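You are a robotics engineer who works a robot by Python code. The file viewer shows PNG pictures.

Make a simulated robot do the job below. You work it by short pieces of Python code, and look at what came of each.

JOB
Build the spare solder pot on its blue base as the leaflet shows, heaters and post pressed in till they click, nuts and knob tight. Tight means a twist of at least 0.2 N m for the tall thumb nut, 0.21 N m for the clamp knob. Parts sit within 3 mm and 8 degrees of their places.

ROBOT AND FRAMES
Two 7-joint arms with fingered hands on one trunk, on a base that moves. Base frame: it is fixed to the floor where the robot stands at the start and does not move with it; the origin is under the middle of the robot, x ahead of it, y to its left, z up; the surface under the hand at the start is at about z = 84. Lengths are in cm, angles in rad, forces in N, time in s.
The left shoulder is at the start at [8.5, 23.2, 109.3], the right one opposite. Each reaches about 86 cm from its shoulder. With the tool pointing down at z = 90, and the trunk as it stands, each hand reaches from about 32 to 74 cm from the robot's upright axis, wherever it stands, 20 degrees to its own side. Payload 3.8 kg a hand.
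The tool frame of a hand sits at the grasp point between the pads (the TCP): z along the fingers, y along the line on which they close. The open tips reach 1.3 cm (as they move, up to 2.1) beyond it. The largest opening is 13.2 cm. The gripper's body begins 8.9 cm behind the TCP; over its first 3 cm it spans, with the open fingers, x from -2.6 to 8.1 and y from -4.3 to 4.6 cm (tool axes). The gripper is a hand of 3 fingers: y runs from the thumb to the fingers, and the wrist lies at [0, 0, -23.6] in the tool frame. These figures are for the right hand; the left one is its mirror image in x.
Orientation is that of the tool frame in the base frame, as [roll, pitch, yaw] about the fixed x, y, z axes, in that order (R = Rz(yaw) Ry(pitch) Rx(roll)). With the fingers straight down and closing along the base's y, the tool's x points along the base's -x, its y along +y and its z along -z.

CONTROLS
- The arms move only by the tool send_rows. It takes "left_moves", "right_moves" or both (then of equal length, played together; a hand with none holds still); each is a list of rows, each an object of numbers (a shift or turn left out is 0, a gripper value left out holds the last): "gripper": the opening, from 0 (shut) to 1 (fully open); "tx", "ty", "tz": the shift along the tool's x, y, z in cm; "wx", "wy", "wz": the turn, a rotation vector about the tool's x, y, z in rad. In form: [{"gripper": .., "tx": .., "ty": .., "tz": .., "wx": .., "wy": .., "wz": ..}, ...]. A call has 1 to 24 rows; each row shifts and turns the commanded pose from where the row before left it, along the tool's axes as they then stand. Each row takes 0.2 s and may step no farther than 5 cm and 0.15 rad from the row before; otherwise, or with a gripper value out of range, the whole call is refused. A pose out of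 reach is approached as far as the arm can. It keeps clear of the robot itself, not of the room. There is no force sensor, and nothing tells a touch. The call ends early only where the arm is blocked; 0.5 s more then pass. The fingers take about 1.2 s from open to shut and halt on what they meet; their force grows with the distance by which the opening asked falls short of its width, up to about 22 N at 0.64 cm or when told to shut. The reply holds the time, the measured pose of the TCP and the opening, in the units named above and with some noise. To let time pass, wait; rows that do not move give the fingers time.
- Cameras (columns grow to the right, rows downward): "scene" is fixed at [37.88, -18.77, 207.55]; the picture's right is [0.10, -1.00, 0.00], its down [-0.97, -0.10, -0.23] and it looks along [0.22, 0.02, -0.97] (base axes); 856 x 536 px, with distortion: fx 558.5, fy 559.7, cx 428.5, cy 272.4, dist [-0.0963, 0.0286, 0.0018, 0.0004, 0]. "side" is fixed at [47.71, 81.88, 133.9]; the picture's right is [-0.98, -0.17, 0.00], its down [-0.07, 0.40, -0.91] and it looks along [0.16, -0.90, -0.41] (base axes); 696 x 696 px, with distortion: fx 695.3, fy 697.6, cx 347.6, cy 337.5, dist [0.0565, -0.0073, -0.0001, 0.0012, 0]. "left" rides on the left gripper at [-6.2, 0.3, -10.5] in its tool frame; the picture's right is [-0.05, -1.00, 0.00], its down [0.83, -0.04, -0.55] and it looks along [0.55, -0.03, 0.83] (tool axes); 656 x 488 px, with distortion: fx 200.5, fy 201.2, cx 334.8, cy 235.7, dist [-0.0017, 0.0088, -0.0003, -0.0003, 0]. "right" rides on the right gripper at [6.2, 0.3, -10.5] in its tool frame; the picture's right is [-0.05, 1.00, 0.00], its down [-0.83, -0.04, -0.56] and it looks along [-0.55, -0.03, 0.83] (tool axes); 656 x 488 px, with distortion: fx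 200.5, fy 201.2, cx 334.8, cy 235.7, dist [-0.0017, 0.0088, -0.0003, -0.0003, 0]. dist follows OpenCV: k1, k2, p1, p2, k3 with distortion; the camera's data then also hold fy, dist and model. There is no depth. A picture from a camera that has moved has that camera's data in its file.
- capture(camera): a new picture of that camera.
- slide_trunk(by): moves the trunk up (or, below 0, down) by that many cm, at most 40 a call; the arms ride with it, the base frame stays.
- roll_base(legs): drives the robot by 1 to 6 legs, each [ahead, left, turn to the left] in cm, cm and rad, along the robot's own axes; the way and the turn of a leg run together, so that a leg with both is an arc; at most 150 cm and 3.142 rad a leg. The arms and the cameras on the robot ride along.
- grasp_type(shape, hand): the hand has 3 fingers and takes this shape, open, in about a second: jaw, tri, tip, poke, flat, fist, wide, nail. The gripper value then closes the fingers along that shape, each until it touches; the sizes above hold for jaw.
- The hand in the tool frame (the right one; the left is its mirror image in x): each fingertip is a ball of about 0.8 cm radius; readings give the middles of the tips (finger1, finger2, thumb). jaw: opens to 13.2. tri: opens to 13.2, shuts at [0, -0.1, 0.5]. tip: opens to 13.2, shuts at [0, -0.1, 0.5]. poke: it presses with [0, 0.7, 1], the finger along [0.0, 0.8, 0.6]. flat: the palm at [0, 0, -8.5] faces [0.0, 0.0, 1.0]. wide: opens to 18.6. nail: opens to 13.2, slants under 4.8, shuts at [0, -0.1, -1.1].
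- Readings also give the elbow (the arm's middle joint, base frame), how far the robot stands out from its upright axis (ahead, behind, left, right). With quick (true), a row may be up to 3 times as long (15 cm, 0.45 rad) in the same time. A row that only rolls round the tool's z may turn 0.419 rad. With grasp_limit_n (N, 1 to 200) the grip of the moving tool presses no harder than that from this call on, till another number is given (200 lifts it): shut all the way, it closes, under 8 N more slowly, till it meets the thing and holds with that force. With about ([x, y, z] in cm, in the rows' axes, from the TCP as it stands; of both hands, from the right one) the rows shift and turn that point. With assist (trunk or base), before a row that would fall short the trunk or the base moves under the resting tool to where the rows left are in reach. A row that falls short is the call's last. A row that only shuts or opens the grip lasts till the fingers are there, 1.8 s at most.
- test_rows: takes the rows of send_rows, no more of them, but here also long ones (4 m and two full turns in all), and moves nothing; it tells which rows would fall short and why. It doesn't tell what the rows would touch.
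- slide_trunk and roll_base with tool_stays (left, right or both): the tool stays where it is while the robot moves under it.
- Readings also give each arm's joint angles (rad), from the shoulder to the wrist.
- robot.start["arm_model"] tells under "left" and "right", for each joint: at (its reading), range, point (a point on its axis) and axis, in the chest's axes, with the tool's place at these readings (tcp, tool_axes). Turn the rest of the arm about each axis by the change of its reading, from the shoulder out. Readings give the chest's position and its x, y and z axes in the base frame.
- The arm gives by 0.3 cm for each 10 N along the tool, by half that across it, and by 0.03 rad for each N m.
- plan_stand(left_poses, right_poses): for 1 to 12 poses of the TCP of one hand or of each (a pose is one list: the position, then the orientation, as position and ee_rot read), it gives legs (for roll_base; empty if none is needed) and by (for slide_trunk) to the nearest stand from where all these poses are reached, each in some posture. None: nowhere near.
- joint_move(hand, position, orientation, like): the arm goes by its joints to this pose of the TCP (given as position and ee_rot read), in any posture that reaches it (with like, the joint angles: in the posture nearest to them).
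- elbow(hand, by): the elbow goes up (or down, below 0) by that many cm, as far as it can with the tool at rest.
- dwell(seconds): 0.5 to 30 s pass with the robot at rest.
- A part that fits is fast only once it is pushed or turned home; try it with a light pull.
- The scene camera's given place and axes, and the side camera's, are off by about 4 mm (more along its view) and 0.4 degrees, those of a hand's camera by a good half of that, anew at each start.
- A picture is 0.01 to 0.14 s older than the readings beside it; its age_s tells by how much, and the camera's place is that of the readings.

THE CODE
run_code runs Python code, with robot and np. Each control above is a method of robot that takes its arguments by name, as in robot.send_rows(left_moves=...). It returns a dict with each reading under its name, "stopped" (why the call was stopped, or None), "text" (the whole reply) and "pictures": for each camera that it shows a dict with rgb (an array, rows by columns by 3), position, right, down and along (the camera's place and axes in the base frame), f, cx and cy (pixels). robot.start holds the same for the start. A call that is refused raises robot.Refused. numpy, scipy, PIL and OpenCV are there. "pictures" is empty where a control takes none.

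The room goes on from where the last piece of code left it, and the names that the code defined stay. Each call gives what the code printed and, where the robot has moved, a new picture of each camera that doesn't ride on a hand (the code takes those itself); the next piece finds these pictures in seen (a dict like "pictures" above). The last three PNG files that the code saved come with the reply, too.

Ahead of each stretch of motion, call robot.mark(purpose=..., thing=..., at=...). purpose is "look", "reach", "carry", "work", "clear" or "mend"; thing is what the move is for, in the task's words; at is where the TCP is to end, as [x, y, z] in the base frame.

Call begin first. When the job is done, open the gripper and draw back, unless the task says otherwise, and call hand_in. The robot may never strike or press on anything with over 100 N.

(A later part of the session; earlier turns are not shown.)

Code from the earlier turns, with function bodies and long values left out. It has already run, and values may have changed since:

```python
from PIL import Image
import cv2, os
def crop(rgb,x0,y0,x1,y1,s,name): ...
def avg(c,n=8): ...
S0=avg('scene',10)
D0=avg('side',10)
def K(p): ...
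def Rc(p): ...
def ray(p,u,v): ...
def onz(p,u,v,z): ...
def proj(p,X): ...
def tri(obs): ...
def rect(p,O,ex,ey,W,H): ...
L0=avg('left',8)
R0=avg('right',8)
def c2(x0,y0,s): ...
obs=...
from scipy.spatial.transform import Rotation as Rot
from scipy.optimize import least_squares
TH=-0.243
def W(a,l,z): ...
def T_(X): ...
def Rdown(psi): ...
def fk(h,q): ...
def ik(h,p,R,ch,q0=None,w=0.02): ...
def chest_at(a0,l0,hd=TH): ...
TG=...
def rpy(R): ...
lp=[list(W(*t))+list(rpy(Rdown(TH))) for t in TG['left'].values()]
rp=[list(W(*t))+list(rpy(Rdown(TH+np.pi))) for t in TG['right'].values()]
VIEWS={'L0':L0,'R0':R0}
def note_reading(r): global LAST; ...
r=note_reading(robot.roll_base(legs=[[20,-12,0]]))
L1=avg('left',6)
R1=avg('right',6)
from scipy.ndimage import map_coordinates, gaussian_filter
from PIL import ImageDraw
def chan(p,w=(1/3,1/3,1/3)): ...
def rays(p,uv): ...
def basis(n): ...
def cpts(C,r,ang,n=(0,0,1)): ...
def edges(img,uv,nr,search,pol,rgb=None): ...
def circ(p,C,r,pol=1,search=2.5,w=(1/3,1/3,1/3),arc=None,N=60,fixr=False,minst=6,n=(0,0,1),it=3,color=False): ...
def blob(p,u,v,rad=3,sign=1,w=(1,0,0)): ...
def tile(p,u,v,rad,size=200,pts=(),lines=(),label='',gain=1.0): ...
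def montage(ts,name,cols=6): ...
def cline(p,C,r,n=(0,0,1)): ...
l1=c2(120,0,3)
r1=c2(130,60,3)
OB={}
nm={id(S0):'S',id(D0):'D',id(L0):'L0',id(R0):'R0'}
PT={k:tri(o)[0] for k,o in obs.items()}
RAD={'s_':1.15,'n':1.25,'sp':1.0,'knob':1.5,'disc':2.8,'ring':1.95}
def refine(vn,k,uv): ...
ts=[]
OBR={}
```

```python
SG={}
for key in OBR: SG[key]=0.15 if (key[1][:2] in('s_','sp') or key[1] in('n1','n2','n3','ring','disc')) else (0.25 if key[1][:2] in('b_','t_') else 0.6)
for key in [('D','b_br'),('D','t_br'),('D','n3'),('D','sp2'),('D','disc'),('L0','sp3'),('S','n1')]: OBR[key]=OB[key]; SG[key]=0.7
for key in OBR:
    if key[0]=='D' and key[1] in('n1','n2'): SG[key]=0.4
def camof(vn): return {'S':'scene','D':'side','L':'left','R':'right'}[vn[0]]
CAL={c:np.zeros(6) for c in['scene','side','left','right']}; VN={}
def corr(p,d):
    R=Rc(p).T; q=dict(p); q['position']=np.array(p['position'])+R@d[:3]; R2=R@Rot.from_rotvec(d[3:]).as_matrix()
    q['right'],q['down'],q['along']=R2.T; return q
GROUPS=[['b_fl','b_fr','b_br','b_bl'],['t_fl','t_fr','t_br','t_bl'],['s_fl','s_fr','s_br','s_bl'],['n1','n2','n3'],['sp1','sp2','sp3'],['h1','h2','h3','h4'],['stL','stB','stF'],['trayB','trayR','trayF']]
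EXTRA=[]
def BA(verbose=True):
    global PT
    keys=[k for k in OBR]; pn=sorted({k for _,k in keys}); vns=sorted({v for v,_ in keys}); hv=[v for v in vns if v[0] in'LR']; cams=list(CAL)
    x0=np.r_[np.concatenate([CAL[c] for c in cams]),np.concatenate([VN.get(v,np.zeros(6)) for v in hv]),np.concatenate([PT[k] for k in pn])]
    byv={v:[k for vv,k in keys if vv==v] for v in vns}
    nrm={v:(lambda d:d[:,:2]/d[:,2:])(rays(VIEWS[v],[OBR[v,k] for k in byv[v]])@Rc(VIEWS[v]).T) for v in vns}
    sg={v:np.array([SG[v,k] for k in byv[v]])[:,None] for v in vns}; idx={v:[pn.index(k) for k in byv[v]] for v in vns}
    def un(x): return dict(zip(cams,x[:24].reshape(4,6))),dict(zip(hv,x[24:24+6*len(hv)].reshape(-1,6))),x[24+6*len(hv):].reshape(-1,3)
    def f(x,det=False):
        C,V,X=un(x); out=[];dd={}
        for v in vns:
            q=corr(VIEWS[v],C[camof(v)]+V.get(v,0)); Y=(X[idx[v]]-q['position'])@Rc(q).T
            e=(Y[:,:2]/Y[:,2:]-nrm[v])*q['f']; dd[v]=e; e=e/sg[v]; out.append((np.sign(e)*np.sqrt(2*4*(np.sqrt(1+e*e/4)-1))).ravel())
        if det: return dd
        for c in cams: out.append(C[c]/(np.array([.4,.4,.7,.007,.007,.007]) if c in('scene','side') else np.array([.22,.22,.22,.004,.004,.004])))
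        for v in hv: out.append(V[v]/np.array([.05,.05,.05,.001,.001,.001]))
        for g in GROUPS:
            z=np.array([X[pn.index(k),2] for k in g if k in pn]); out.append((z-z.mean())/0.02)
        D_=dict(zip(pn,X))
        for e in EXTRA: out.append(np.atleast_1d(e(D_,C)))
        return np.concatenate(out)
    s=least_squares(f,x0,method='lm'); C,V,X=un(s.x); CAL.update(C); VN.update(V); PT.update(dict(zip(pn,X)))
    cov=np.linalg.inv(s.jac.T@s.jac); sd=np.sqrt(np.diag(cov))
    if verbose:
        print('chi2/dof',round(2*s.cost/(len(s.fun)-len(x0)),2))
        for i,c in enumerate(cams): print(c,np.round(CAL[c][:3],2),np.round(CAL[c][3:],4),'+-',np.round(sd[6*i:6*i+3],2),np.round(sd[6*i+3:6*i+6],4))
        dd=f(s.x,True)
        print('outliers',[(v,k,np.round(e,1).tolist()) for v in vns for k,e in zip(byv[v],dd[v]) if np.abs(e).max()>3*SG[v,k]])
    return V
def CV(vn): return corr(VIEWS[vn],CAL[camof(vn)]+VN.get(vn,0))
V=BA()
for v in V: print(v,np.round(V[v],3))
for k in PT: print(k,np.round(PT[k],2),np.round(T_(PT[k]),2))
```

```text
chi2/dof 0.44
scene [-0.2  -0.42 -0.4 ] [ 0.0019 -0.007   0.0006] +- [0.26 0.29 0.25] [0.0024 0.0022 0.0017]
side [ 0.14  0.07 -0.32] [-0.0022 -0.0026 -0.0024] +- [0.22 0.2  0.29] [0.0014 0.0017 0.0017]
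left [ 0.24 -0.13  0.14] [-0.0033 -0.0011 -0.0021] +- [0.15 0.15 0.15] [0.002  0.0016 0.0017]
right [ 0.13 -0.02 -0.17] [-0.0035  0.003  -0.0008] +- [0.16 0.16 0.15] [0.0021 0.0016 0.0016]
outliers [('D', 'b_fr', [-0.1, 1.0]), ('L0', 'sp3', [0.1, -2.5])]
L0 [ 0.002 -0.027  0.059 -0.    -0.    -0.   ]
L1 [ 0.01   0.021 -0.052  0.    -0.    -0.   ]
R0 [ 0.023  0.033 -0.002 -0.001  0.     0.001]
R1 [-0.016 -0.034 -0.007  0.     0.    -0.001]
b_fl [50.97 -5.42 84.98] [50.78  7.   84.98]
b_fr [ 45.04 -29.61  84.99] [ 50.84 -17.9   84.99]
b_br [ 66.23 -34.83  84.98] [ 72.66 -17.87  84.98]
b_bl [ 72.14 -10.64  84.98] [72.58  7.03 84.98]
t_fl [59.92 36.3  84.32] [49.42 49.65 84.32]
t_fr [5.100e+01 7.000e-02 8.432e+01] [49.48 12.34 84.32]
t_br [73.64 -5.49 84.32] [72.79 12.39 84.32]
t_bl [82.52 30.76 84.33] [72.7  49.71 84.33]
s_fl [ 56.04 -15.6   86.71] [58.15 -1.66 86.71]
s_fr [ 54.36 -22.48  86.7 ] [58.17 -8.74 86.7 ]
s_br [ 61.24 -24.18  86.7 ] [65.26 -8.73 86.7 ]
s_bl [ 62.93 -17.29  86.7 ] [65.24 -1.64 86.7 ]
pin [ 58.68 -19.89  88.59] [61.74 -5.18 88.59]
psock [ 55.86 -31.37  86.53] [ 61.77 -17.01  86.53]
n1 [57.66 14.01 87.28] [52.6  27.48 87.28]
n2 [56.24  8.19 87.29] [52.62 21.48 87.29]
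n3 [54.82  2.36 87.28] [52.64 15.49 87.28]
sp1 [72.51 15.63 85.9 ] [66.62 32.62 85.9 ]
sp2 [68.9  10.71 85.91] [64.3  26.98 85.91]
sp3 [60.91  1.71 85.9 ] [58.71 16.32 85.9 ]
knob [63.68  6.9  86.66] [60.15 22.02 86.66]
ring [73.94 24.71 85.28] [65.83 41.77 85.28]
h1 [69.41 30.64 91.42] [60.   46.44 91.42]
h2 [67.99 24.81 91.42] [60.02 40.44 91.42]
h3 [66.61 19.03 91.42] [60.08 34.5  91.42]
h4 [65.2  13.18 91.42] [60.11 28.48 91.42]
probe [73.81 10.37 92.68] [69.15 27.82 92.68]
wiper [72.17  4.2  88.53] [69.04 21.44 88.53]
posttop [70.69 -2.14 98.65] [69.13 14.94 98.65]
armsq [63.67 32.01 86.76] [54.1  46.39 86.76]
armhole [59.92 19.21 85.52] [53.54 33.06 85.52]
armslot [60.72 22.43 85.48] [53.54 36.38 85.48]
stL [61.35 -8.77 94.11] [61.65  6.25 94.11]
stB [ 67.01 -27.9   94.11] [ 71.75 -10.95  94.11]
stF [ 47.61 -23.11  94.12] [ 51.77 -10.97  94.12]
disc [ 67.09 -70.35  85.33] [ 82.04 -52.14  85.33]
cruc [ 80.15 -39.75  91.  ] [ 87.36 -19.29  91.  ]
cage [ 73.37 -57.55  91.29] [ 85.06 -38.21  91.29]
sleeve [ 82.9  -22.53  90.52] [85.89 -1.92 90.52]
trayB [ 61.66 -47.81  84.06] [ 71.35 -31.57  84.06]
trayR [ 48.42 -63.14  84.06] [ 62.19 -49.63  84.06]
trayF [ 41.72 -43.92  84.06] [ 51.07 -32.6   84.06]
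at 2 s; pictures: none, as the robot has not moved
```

```python
from scipy.spatial.transform import Slerp
def orth(M): u,s,vt=np.linalg.svd(M); return u@vt
def Rread(r,h): return Rot.from_euler('xyz',r[h+'_ee_rot']).as_matrix()
MP={'left':np.array([-6.2,.3,-10.5]),'right':np.array([6.2,.3,-10.5])}
PAIRS={'left':[(robot.start,L0),(LAST,L1)],'right':[(robot.start,R0),(LAST,R1)]}
MR={}
def upd_mount():
    for h in PAIRS: MR[h]=orth(sum(Rread(r,h).T@Rc(p).T for r,p in PAIRS[h]))
upd_mount(); print(MR)
def tcp_of(p,h):
    R=orth(Rc(p).T@MR[h].T); return np.array(p['position'])-R@MP[h],R
MEAS={'left':tcp_of(L1,'left'),'right':tcp_of(R1,'right')}
CMD={h:(MEAS[h][0].copy(),MEAS[h][1].copy()) for h in MEAS}
OFF={h:(np.zeros(3),np.eye(3)) for h in MEAS}
def Rt(deg): return Rdown(TH+np.radians(deg))
def measure(h,free=True):
    p=robot.capture(camera=h)['pictures'][h]; MEAS[h]=tcp_of(p,h); PAIRS[h].append((LAST,p))
    if free: OFF[h]=(MEAS[h][0]-CMD[h][0],MEAS[h][1]@CMD[h][1].T)
    return MEAS[h]
def here(h): return CMD[h][0]+OFF[h][0],OFF[h][1]@CMD[h][1]
def plan(h,wps,blend=4.,wv=0.135,ease=1.0,N=None):
    """wps: dicts p (wanted TCP), R, v (cm per row), g (set when that leg starts)"""
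    P0,R0_=CMD[h]; Ps=[P0];Rs=[R0_];vs=[];gs=[]
    for w in wps:
        Ps.append(np.array(w['p'],float)-OFF[h][0] if w.get('p') is not None else Ps[-1]+np.array(w.get('d',(0,0,0)),float))
        Rs.append(OFF[h][1].T@w['R'] if w.get('R') is not None else Rs[-1]); vs.append(w.get('v',4.)); gs.append(w.get('g'))
    n=len(wps); M=60; ss=np.linspace(0,n,n*M+1); Ps=np.array(Ps); L=np.linalg.norm(np.diff(Ps,axis=0),axis=1)
    X=np.array([np.interp(ss,np.arange(n+1),Ps[:,k]) for k in range(3)]).T
    for i in range(1,n):
        b=wps[i-1].get('b',blend)
        if b<=0 or L[i-1]<1e-6 or L[i]<1e-6: continue
        f0=min(.5,b/L[i-1]); f1=min(.5,b/L[i]); A=Ps[i]+(Ps[i-1]-Ps[i])*f0; B=Ps[i]+(Ps[i+1]-Ps[i])*f1
        m=(ss>=i-f0)&(ss<=i+f1); t=np.where(ss[m]<i,.5*(ss[m]-i+f0)/f0,.5+.5*(ss[m]-i)/f1)[:,None]
        X[m]=(1-t)**2*A+2*t*(1-t)*Ps[i]+t*t*B
    sl=Slerp(np.arange(n+1),Rot.from_matrix(np.array(Rs))); RR=sl(ss)
    dth=(RR[:-1].inv()*RR[1:]).magnitude(); seg=np.minimum((ss[:-1]+1e-9).astype(int),n-1)
    dt=np.maximum(np.linalg.norm(np.diff(X,axis=0),axis=1)/np.array(vs)[seg],dth/wv)+1e-7; tt=np.r_[0,np.cumsum(dt)]; T=tt[-1]
    Nn=max(1,int(np.ceil(T+ease-0.05))) if N is None else N
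    k=np.arange(Nn)+.5; sp=np.minimum(1,np.minimum(k,Nn-k)/max(ease,1e-6)) if ease>0 else np.ones(Nn); tk=np.cumsum(sp)/sp.sum()*T
    sk=np.interp(tk,tt,ss); out=[]; g=None; done=-1
    for s_ in sk:
        i=min(int(s_-1e-9),n-1); gg=None
        for j in range(done+1,i+1):
            if gs[j] is not None: gg=gs[j]
        done=max(done,i)
        out.append((np.array([np.interp(s_,ss,X[:,c]) for c in range(3)]),sl(min(s_,n)).as_matrix(),gg))
    return out
def torows(h,poses):
    P_,R_=CMD[h]; rows=[]
    for p,R,g in poses:
        t=R_.T@(p-P_); w=Rot.from_matrix(R_.T@R).as_rotvec()
        row=dict(zip(['tx','ty','tz','wx','wy','wz'],[round(float(x),5) for x in np.r_[t,w]]))
        if g is not None: row['gripper']=float(np.clip(g,0,1))
        rows.append(row); P_,R_=p,R
    return rows
def show(h):
    P_,R_=MEAS[h]; e=Rot.from_matrix(R_@Rt(0).T); z=R_[:,2]
    print(h,'T',np.round(T_(P_),2),'yaw %.1f'%np.degrees(e.as_euler('xyz')[2]),'lean',np.round(T_(z)[:2],4),'meas-cmd',np.round(T_(P_-CMD[h][0]),2),'gap',LAST[h+'_finger_gap'],'q',np.round(LAST[h+'_joint angles'],2).tolist())
def run(left=None,right=None,free=True,quiet=False,**kw):
    pl={h:p for h,p in(('left',left),('right',right)) if p is not None}; n=max(len(p) for p in pl.values())
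    for h in pl: pl[h]=pl[h]+[(pl[h][-1][0],pl[h][-1][1],None)]*(n-len(pl[h]))
    ok=True
    for i in range(0,n,24):
        a={h+'_moves':torows(h,pl[h][i:i+24]) for h in pl}
        r=note_reading(robot.send_rows(**a,**kw))
        for h in pl: CMD[h]=pl[h][min(i+24,n)-1][:2]
        extra=[l for l in r['text'].split('\n') if not l.startswith(('time','left_','right_','trunk travel','robot x','stands out','chest'))]
        if extra: print('NOTE',extra)
        if r['stopped'] or any('short' in l for l in extra): ok=False; break
    for h in pl:
        measure(h,free and ok)
        if not quiet: show(h)
    return ok
def test(left=None,right=None):
    for h,p in(('left',left),('right',right)):
        if p is None: continue
        q=p if len(p)<=24 else [p[i] for i in np.unique(np.linspace(0,len(p)-1,24).round().astype(int))]
        print(h,len(p),robot.test_rows(**{h+'_moves':torows(h,q)})['text'].split('\n')[0:3])
def mark(purpose,thing,at): robot.mark(purpose=purpose,thing=thing,at=[round(float(x),2) for x in at])
def up(P_,z): return np.array([P_[0],P_[1],z])
G=lambda cm:cm/13.2
pr=plan('right',[dict(p=up(PT['disc'],100),R=Rt(90),g=G(7.6)),dict(p=up(PT['disc'],91.5),v=2.5)])
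pl_=plan('left',[dict(p=up(PT['ring'],106),R=Rt(0),g=G(5.6)),dict(p=up(PT['ring'],96),v=2.5)])
test(pl_,pr)
```

```text
{'left': array([[-0.05265783,  0.83058964,  0.55438976],
       [-0.99861075, -0.04486971, -0.02762741],
       [ 0.00192827, -0.55507437,  0.83179849]]), 'right': array([[-5.32811752e-02, -8.31047408e-01, -5.53643677e-01],
       [ 9.98579525e-01, -4.42205562e-02, -2.97232908e-02],
       [ 2.19032420e-04, -5.54440932e-01,  8.32223050e-01]])}
left 14 ['every row is in reach', 'left fingertips at the last pose, as now bent (base frame): [[76.9, 31.5, 95.8], [74.5, 32.1, 95.8], [72.1, 17.3, 95.9]]']
right 15 ['every row is in reach', 'right fingertips at the last pose, as now bent (base frame): [[59.5, -69.8, 90.8], [60.1, -67.5, 90.8], [74.3, -72.3, 90.9]]']
at 2 s; pictures: scene, side
```

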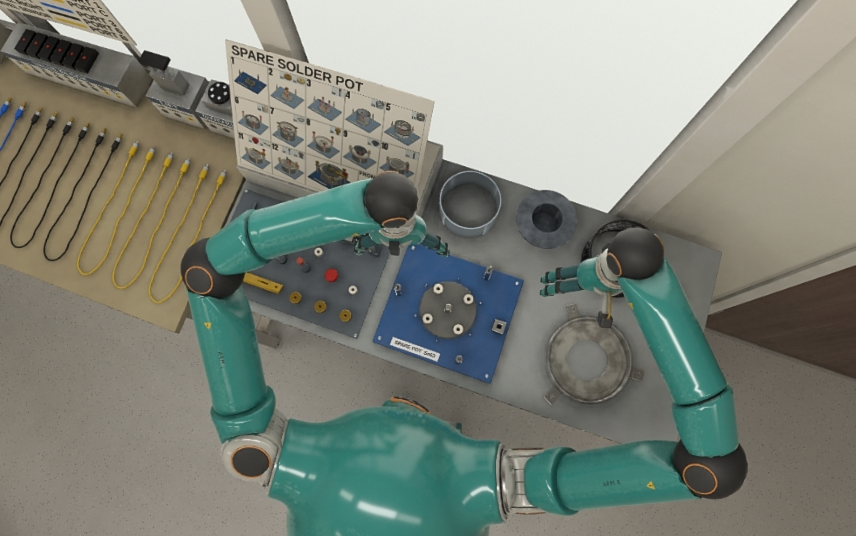

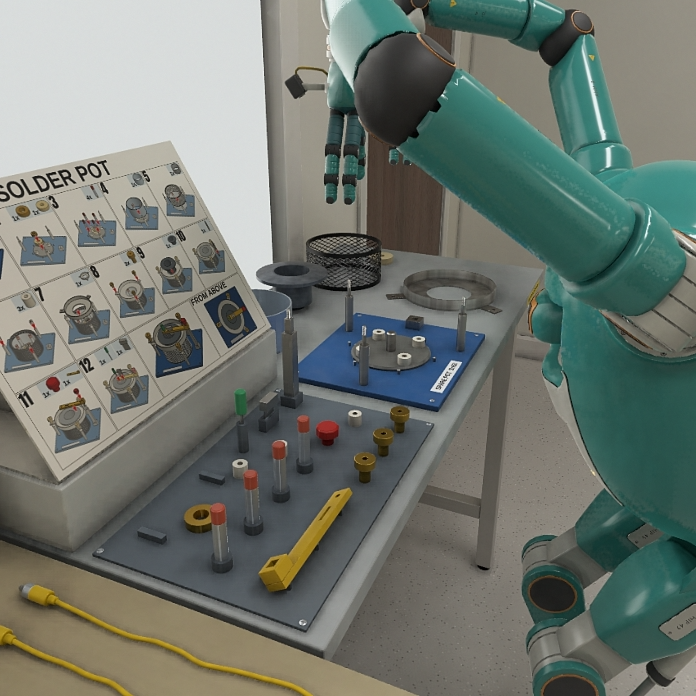

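```python
mark('reach','beige disc (right hand) and brass ring (left hand), step 2',up(PT['disc'],91.5))
run(pl_,pr)
VIEWS['L2']=avg('left',4); VIEWS['R2']=avg('right',4)
def save(p,name,s=2,box=None,lines=(),pts=(),gain=1.):
    a=np.asarray(p['rgb'],np.float32); x0,y0,x1,y1=box or (0,0,a.shape[1],a.shape[0])
    im=Image.fromarray((a*gain).clip(0,255).astype(np.uint8)).crop((x0,y0,x1,y1)).resize((int((x1-x0)*s),int((y1-y0)*s)),Image.BICUBIC); d=ImageDraw.Draw(im)
    f=lambda q:((q[0]-x0+.5)*s-.5,(q[1]-y0+.5)*s-.5)
    for i,L in enumerate(lines): d.line([f(q) for q in L],fill=['cyan','magenta','yellow','lime'][i%4],width=1)
    for q in pts: x,y=f(q); d.ellipse([x-1.5,y-1.5,x+1.5,y+1.5],fill='red')
    if name: im.save(name)
    return im
for vn,nme in(('L2','a.png'),('R2','b.png')):
    q=CV(vn); save(q,nme,1.7,pts=[proj(q,X) for X in PT.values() if (X-q['position'])@q['along']>0.4*np.linalg.norm(X-q['position'])])
print(LAST['left_fingertips'],LAST['right_fingertips'],LAST['chest position'])
```

```text
NOTE ["left joints allow a turn about the tool's z of: [1.745, -4.363]", "right joints allow a turn about the tool's z of: [3.316, -2.967]"]
left T [65.95 41.71 96.14] yaw -0.1 lean [ 0.0002 -0.0004] meas-cmd [ 0.13 -0.06  0.14] gap 5.53 q [2.12, 1.5, -1.47, 1.55, -1.3, 1.63, -1.3]
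right T [ 81.95 -52.45  91.39] yaw 89.8 lean [-0.0028 -0.0005] meas-cmd [-0.09 -0.31 -0.11] gap 7.54 q [-0.31, 2.18, 0.37, 1.2, -0.92, 1.33, 0.05]
[[-1.28, 3.56, 0.58], [1.23, 3.55, 0.54], [0.04, -3.69, 0.47]] [[1.18, 4.48, 0.54], [-1.14, 4.53, 0.55], [0.09, -4.67, 0.36]] [23.98, -12.11, 107.32]
at 6 s; pictures: scene, side, a.png, b.png
```

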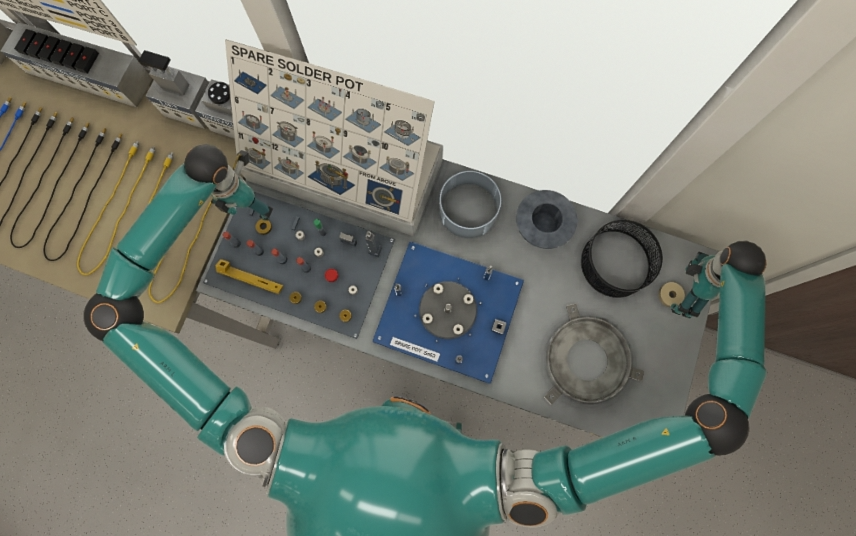

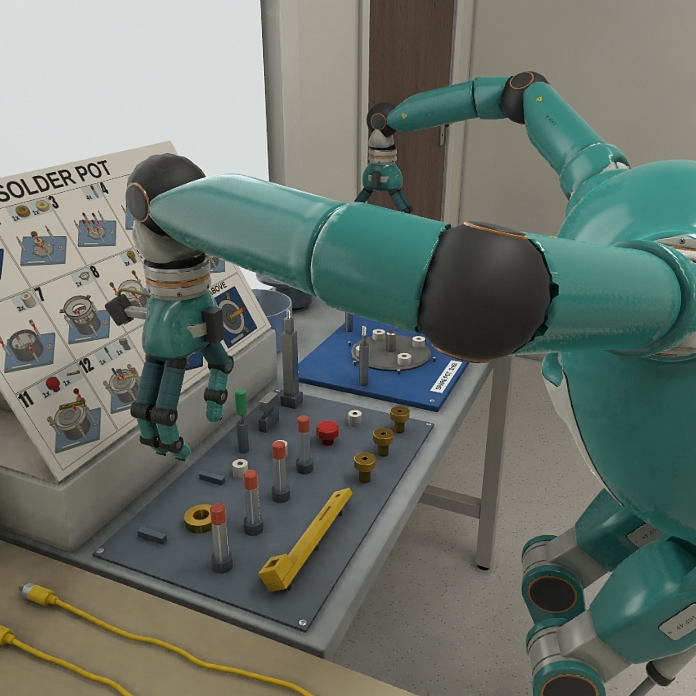

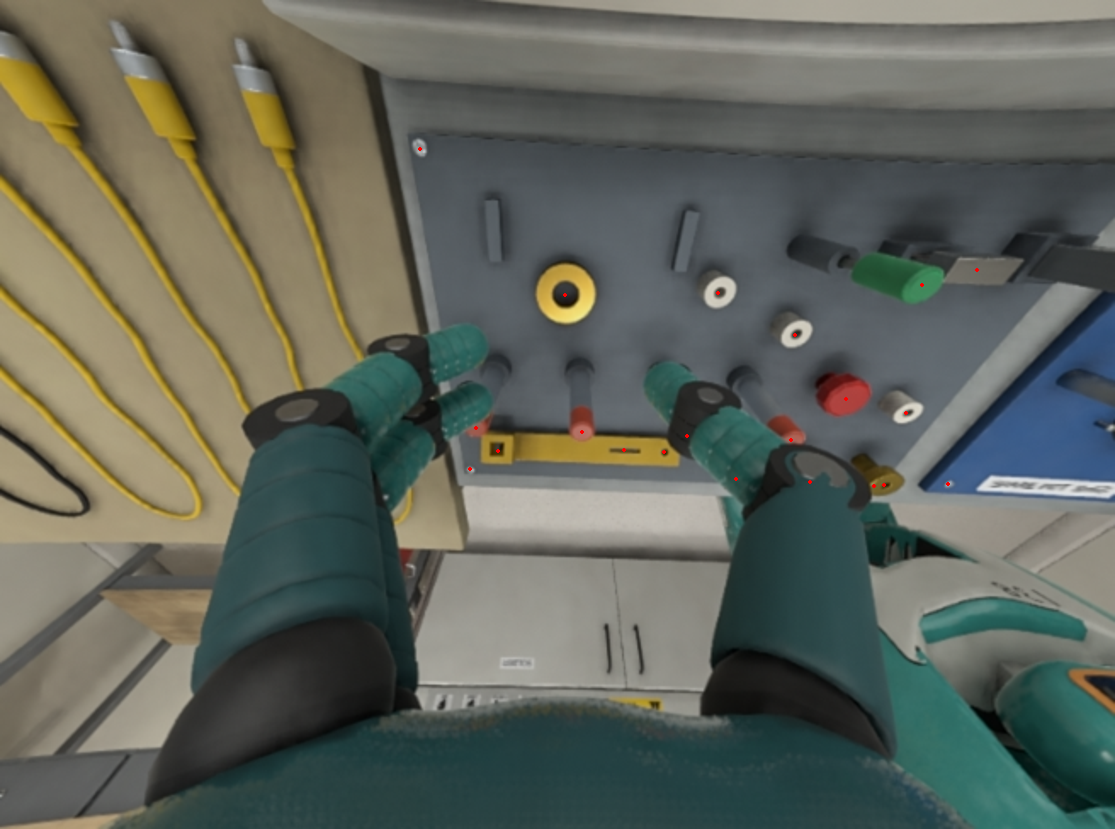

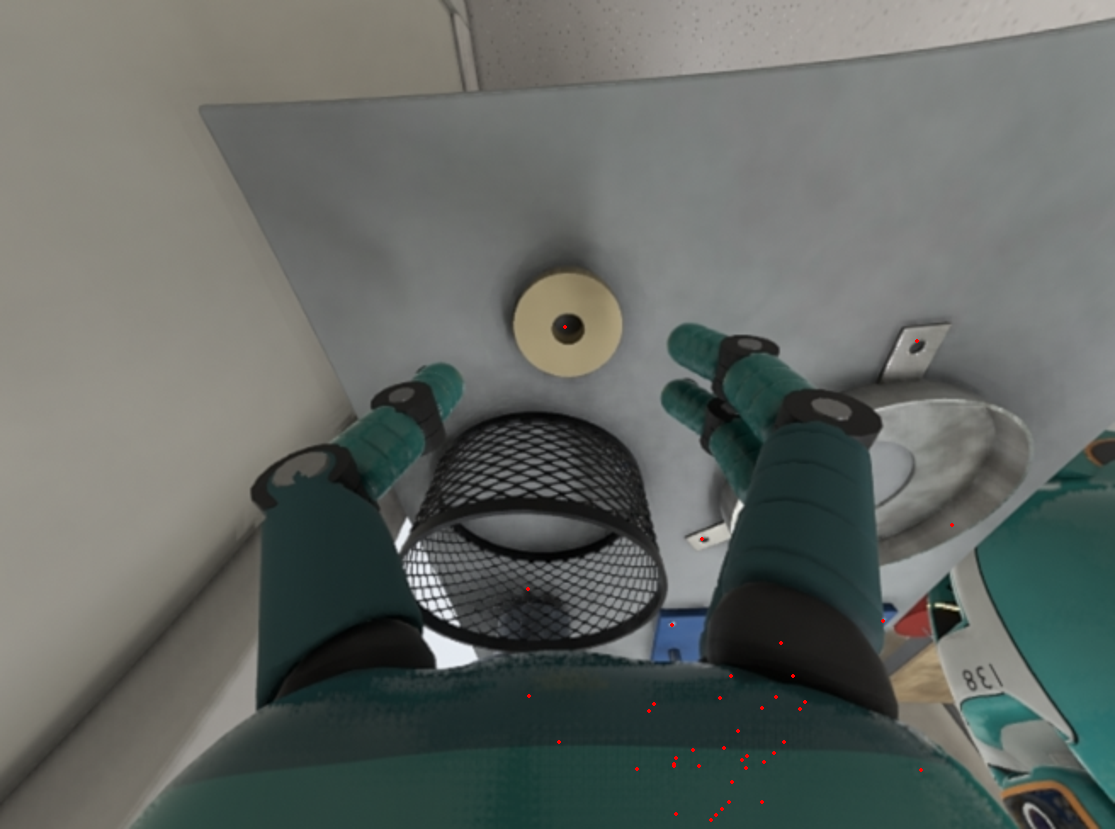

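```python
RAD={'s_':1.07,'n':1.28,'sp':0.91,'disc':2.8,'ring':1.8}
def observe(vn,names,name='c.png',sig=None):
    ts=[]; p=VIEWS[vn]; q=CV(vn)
    for k in names:
        uv=proj(q,PT[k])
        if k[:2] in('b_','t_'):
            rad=max(2,int(round(0.55*p['f']/np.dot(PT[k]-p['position'],p['along'])))+1); u2=blob(p,*uv,rad=rad); SG[vn,k]=0.3
            ts.append(tile(p,*u2,10,130,pts=[u2],label=vn+k))
        else:
            r=[v for kk,v in RAD.items() if k.startswith(kk)][0]
            f=circ(q,PT[k],r,pol=1,search=3,w=(1,0,0)); u2=tuple(f['uv']); SG[vn,k]=sig or 0.15
            ts.append(tile(p,*u2,max(10,1.4*abs(f['E']-f['uv']).max()),130,pts=list(f['E'])+[u2],label='%s %s %.2f %.2f'%(vn,k,f['r'],f['rms'])))
        OBR[vn,k]=u2
    return ts
ts=observe('L2',['ring','sp1','sp2','sp3','t_bl'])+observe('R2',['disc'])
c17=c2(0,0,1.7)
OBR['R2','trayR']=c17(917,346);SG['R2','trayR']=.7
montage(ts,'a.png',8)
V=BA()
for k in ['disc','ring','pin','s_fl','s_br','t_bl','b_br','trayR']: print(k,np.round(T_(PT[k]),2))
q=CV('R2'); f=circ(q,PT['disc'],0.75,pol=-1,w=(1,0,0)); print('disc hole',f['r'],T_(f['C']))
q=CV('L2'); f=circ(q,PT['ring'],0.75,pol=-1,w=(1,0,0)); print('ring hole',f['r'],T_(f['C']))
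q=CV('R1'); f=circ(q,PT['pin'],0.65,pol=1,w=(1,0,0)); print('pin',f['r'],T_(f['C']))
for h in PAIRS: print(h,[np.round(np.array(r[h+'_position'])-tcp_of(p,h)[0],2).tolist() for r,p in PAIRS[h]])
```

```text
chi2/dof 0.43
scene [-0.14 -0.34 -0.38] [ 0.0019 -0.0078  0.0018] +- [0.23 0.29 0.2 ] [0.0023 0.0017 0.0013]
side [ 0.14  0.02 -0.34] [-0.0026 -0.0017 -0.0019] +- [0.19 0.18 0.21] [0.0012 0.0015 0.0015]
left [ 0.23 -0.03  0.21] [-0.0029 -0.0022 -0.0016] +- [0.1  0.12 0.14] [0.0017 0.0013 0.0013]
right [ 0.16 -0.13 -0.23] [-0.0035  0.0031  0.0003] +- [0.09 0.13 0.14] [0.002  0.0014 0.0014]
outliers [('D', 'b_fr', [-0.1, 1.0]), ('L0', 'sp3', [0.1, -2.5])]
disc [ 81.87 -52.13  85.28]
ring [65.75 41.78 85.33]
pin [61.62 -5.18 88.62]
s_fl [58.04 -1.65 86.74]
s_br [65.14 -8.72 86.73]
t_bl [72.64 49.69 84.37]
b_br [ 72.52 -17.86  85.01]
trayR [ 62.03 -49.51  84.1 ]
disc hole 0.8424711281209316 [ 81.86669249 -52.12482534  85.27772343]
ring hole 0.8270914440773548 [65.76541633 41.78377082 85.33364208]
pin 0.7073125122646322 [61.65664365 -5.21935425 88.62406727]
left [[0.03, -0.22, 0.24], [-0.05, -0.1, 0.11], [-0.1, -0.1, 0.18]]
right [[-0.05, -0.06, -0.19], [-0.09, -0.03, -0.02], [0.07, 0.09, 0.0]]
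at 6 s; pictures: a.png
```

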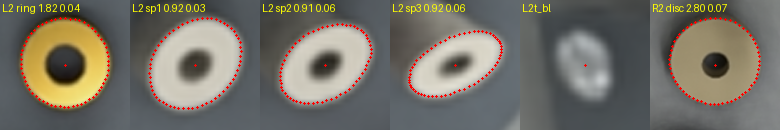

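```python
def grip(h,g,lim=None,**kw):
    a={h+'_moves':[{'gripper':float(g)}]}
    if lim: a['grasp_limit_n']=lim
    r=note_reading(robot.send_rows(**a,**kw)); measure(h,False); print(h,'gap',r[h+'_finger_gap'],'tips',r[h+'_fingertips']); return r
_run=run
def extra_lines(r): return [l for l in r['text'].split('\n') if not l.startswith(('time','left_','right_','trunk travel','robot x','stands out','chest','left joints allow','right joints allow'))]
def run(left=None,right=None,free=True,quiet=False,**kw):
    pl={h:p for h,p in(('left',left),('right',right)) if p is not None}; n=max(len(p) for p in pl.values())
    for h in pl: pl[h]=pl[h]+[(pl[h][-1][0],pl[h][-1][1],None)]*(n-len(pl[h]))
    ok=True
    for i in range(0,n,24):
        a={h+'_moves':torows(h,pl[h][i:i+24]) for h in pl}
        r=note_reading(robot.send_rows(**a,**kw))
        for h in pl: CMD[h]=pl[h][min(i+24,n)-1][:2]
        extra=extra_lines(r)
        if extra: print('NOTE',extra)
        if r['stopped'] or any('short' in l for l in extra): ok=False; break
    for h in pl:
        measure(h,free and ok)
        if not quiet: show(h)
    return ok
tg=up(PT['disc'],85.45)
mark('reach','beige disc',tg)
if run(right=plan('right',[dict(p=tg,R=Rt(90),v=1.6)])):
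    VIEWS['R3']=avg('right',3)
    grip('right',0,lim=14); show('right')
    VIEWS['R4']=avg('right',3)
    montage([save(VIEWS[v],None,3,(210,130,460,330)) for v in('R3','R4')],'a.png')
```

```text
right T [ 81.81 -51.98  86.48] yaw 90.8 lean [-0.0195  0.0066] meas-cmd [-0.15 -0.16  0.92] gap 7.37 q [-0.48, 2.22, 0.39, 1.2, -0.84, 1.2, 0.0]
right gap 1.1 tips [[1.24, 0.15, 0.49], [-1.18, 4.09, 0.3], [0.02, -0.38, 0.33]]
right T [ 81.63 -51.83  86.38] yaw 90.8 lean [-0.0242  0.0085] meas-cmd [-0.33 -0.01  0.82] gap 1.1 q [-0.48, 2.22, 0.39, 1.21, -0.83, 1.2, 0.01]
at 15 s; pictures: scene, side, a.png
```

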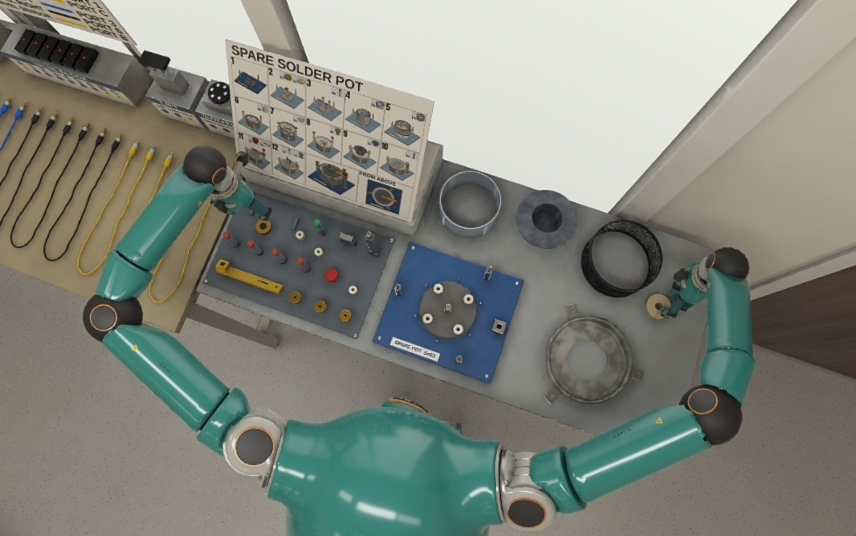

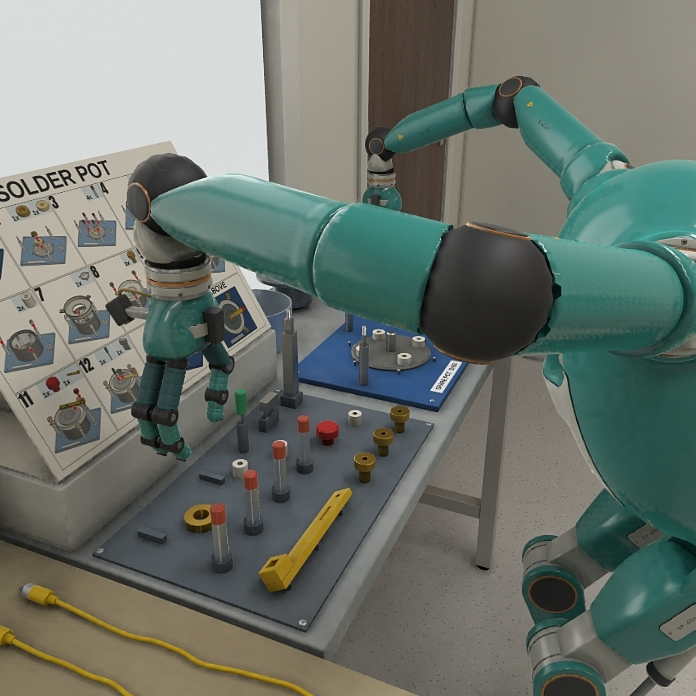

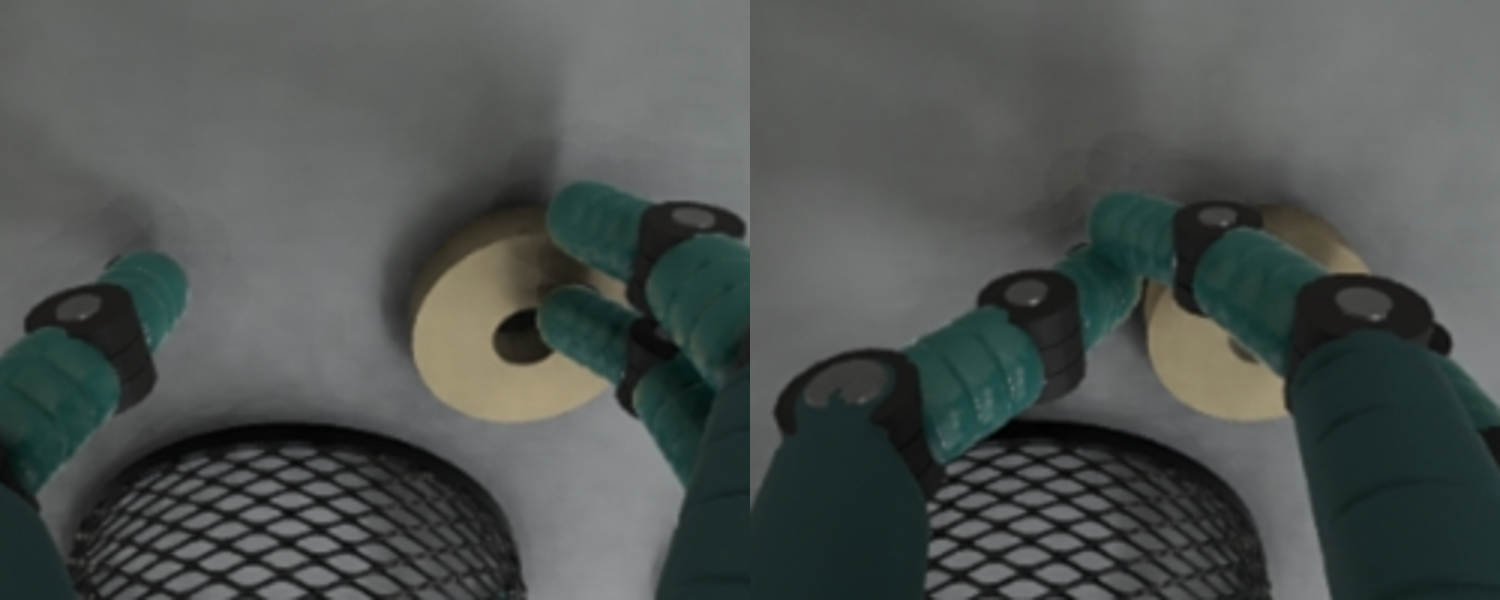

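```python
q=corr(VIEWS['R3'],CAL['right']); X=onz(q,*c2(210,130,3)(522,337),85.28)
f=circ(q,X,2.8,pol=1,w=(1,0,-1),search=3); print(T_(f['C']),f['r'],f['rms'])
q=corr(VIEWS['R4'],CAL['right']); f2=circ(q,f['C'],2.8,pol=1,w=(1,0,-1),search=3,fixr=True); print(T_(f2['C']),f2['r'],f2['rms'])
dn=f2['C']
mark('mend','beige disc',up(dn,89))
P_=here('right')[0]
run(right=plan('right',[dict(p=up(P_,88.5),v=2,g=G(6.8),b=1),dict(p=up(dn,89),v=2,g=G(7.6))],ease=0.5))
def look(h,n=3):
    k=h[0].upper()+str(len(VIEWS)); VIEWS[k]=avg(h,n); return k,CV(k)
k,q=look('right'); f=circ(q,dn,2.8,pol=1,w=(1,0,-1),search=6); print(k,T_(f['C']),f['r'],f['rms'])
save(q,'a.png',2.5,(170,100,500,340),lines=[cline(q,f['C'],2.8)])
```

```text
[ 77.99374841 -49.70926321  85.28      ] 2.8175185743186466 0.04823777924038058
[ 78.1813542  -49.70593398  85.28      ] 2.8 0.05616656698992892
right T [ 78.34 -49.54  87.95] yaw 90.4 lean [0.0056 0.0019] meas-cmd [ 0.01  0.01 -0.13] gap 7.52 q [-0.12, 1.97, 0.36, 1.51, -1.2, 1.35, 0.29]
R10 [ 78.50386292 -49.59962876  85.28      ] 2.7974698788844328 0.09828879687044738
at 17 s; pictures: scene, side, a.png
```

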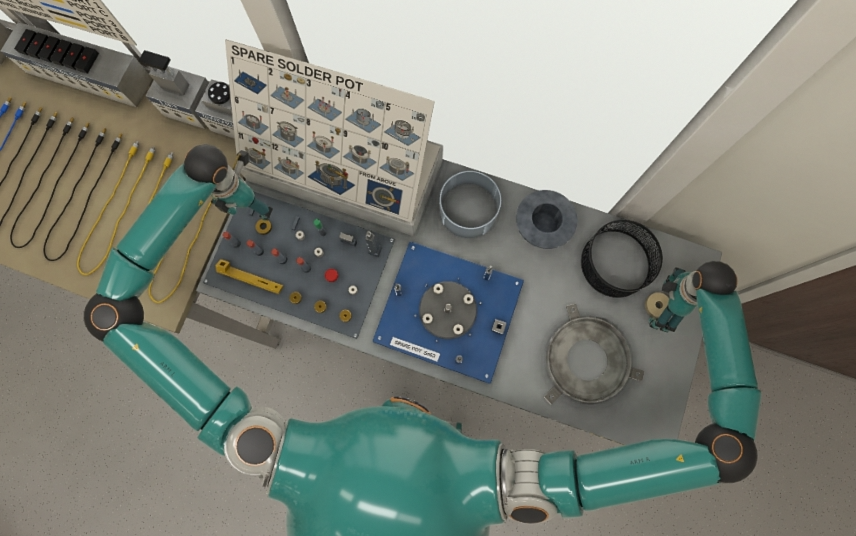

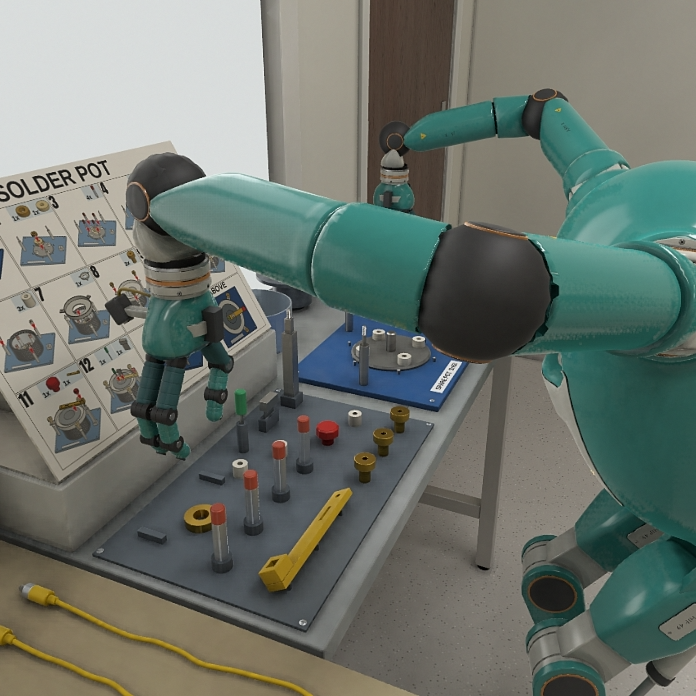

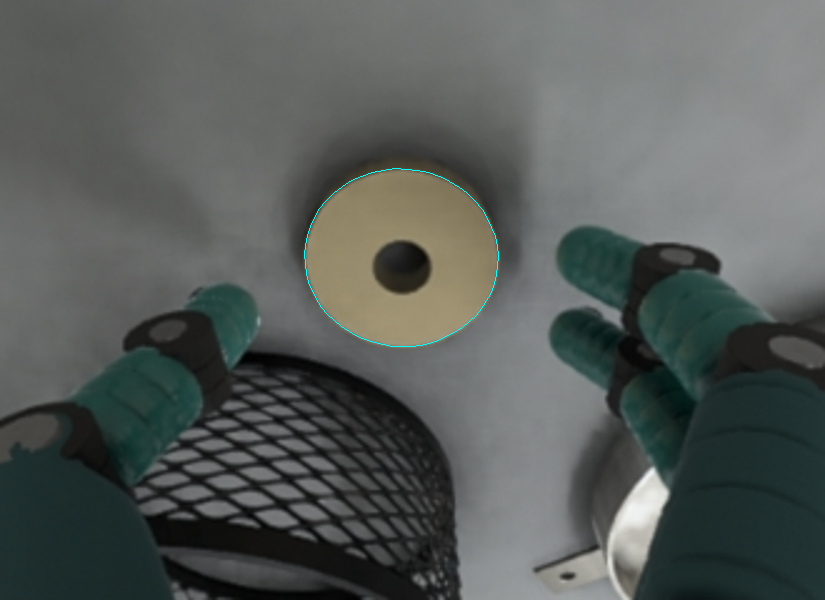

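```python
def intool(h,X): P_,R_=MEAS[h]; return R_.T@(np.array(X)-P_)
PT['disc2']=f['C']; tg=up(f['C'],85.45)
mark('reach','beige disc',tg)
if run(right=plan('right',[dict(p=tg,R=Rt(90),v=1.2)],ease=0.5)):
    k,q=look('right'); f=circ(q,PT['disc2'],2.8,pol=1,w=(1,0,-1),search=4); print(k,T_(f['C']),f['r'],f['rms'],intool('right',f['C']))
    if f['rms']<.25 and np.linalg.norm(intool('right',f['C'])[:2])<.5 and abs(f['r']-2.8)<.15:
        grip('right',0,lim=14); show('right')
        k2,q2=look('right'); f=circ(q2,f['C'],2.8,pol=1,w=(1,0,-1),search=4); print(k2,T_(f['C']),f['r'],f['rms'],intool('right',f['C']))
        montage([save(v,None,2.5,(210,130,460,330)) for v in(q,q2)],'a.png')
```

```text
right T [ 78.51 -49.72  85.46] yaw 89.8 lean [-0.0055 -0.0004] meas-cmd [ 0.02 -0.11 -0.13] gap 7.51 q [-0.22, 2.05, 0.32, 1.49, -1.11, 1.22, 0.26]
R11 [ 78.51668902 -49.55165464  85.28      ] 2.8329075216443234 0.08343582720950657 [-0.16761146 -0.00382007  0.17573168]
right gap 4.84 tips [[1.25, 3.16, 0.52], [-1.21, 3.32, 0.5], [0.03, -3.41, 0.47]]
right T [ 78.48 -49.7   85.49] yaw 89.9 lean [-0.0044  0.0002] meas-cmd [-0.02 -0.1  -0.09] gap 4.84 q [-0.22, 2.05, 0.32, 1.49, -1.11, 1.22, 0.26]
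R12 [ 78.54637745 -49.55775677  85.28      ] 2.841519406460998 0.10403342475560959 [-0.14483944 -0.06930152  0.2098319 ]
at 19 s; pictures: scene, side, a.png
```

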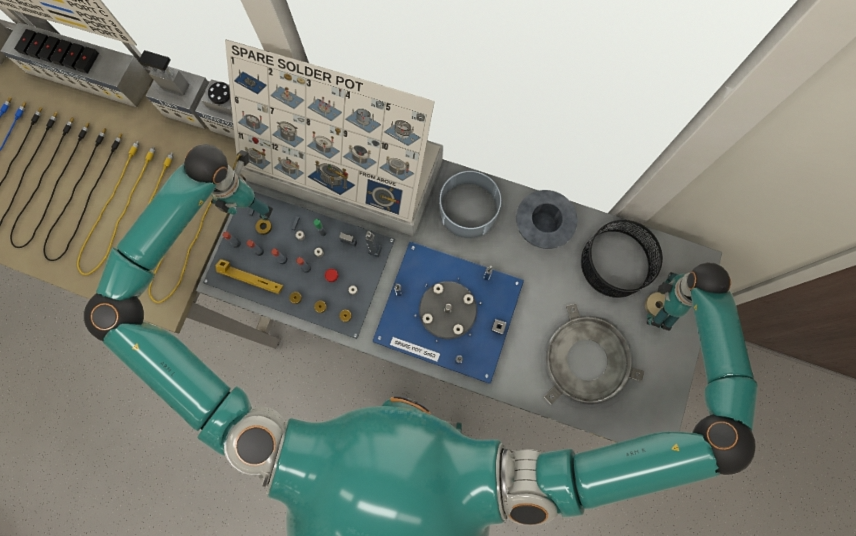

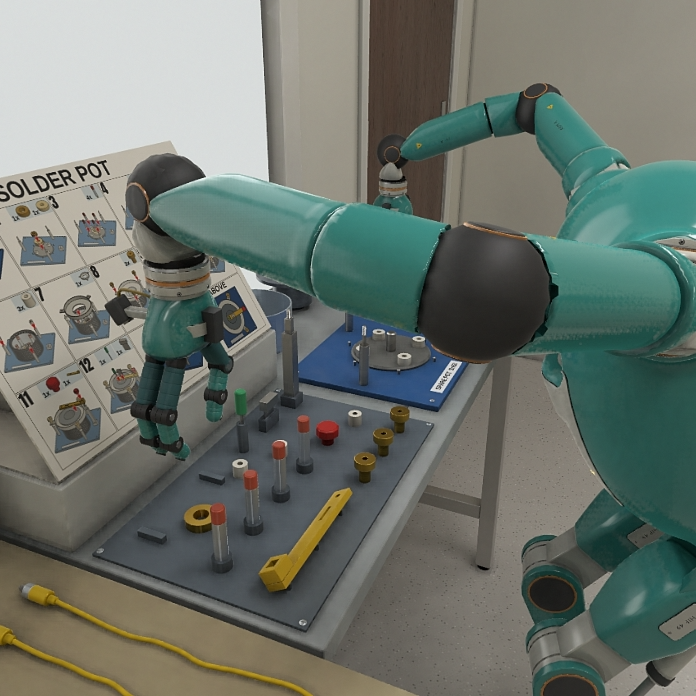

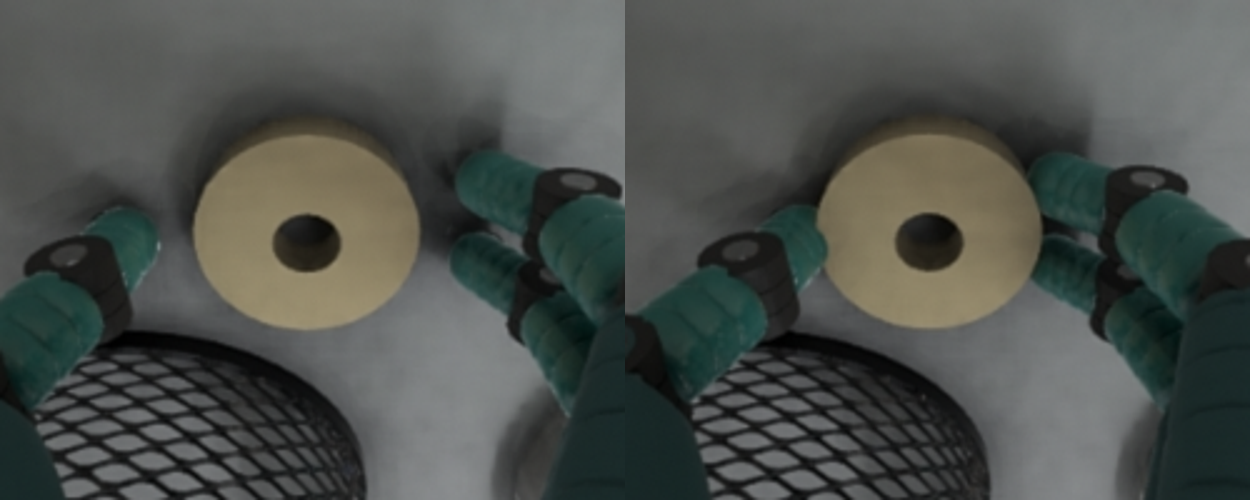

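```python
dt=intool('right',f['C']); P_=here('right')[0]
CTR=np.mean([PT[k] for k in GROUPS[2]],0); print(T_(CTR))
tg=up(CTR,91.3)-Rt(90)@np.r_[dt[:2],0]
mark('carry','beige disc onto the centre pin',tg)
run(right=plan('right',[dict(p=up(P_,98.5),v=3),dict(p=up(tg,98.5),R=Rt(90),v=4.3),dict(p=tg,v=2.2)]))
k,q=look('right',4); print(k,LAST['right_fingertips'])
Pm,Rm=MEAS['right']; f=circ(q,Pm+Rm@dt,2.8,pol=1,w=(1,0,-1),search=4); print(T_(f['C']),f['r'],f['rms'],intool('right',f['C']))
def vis(q): return [proj(q,X) for X in PT.values() if (X-q['position'])@q['along']>0.4*np.linalg.norm(X-q['position'])]
save(q,'a.png',2.5,(130,60,540,380),lines=[cline(q,f['C'],f['r'])]+[cline(q,PT[s],1.07) for s in GROUPS[2]],pts=vis(q))
```

```text
[61.58999205 -5.18124811 86.7321135 ]
NOTE ['right hand out of reach, approached as far as the arm can: row 15 (row 15: joint 2 at its end (1 is at the shoulder); short by 2.2 cm and 0.0 rad)']
right T [ 63.47 -10.14  98.4 ] yaw 89.7 lean [-0.0018 -0.0026] meas-cmd [ 1.96 -4.93  6.98] gap 4.61 q [-0.61, 2.56, 1.51, 1.98, -1.05, 1.49, 1.52]
R13 [[1.17, 3.09, 0.56], [-1.21, 3.15, 0.49], [0.01, -3.22, 0.38]]
[63.50124824 -9.96635309 98.19274013] 2.8649618832887787 0.18188828664319684 [-0.17820994 -0.03316273  0.20980928]
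at 23 s; pictures: scene, side, a.png
```

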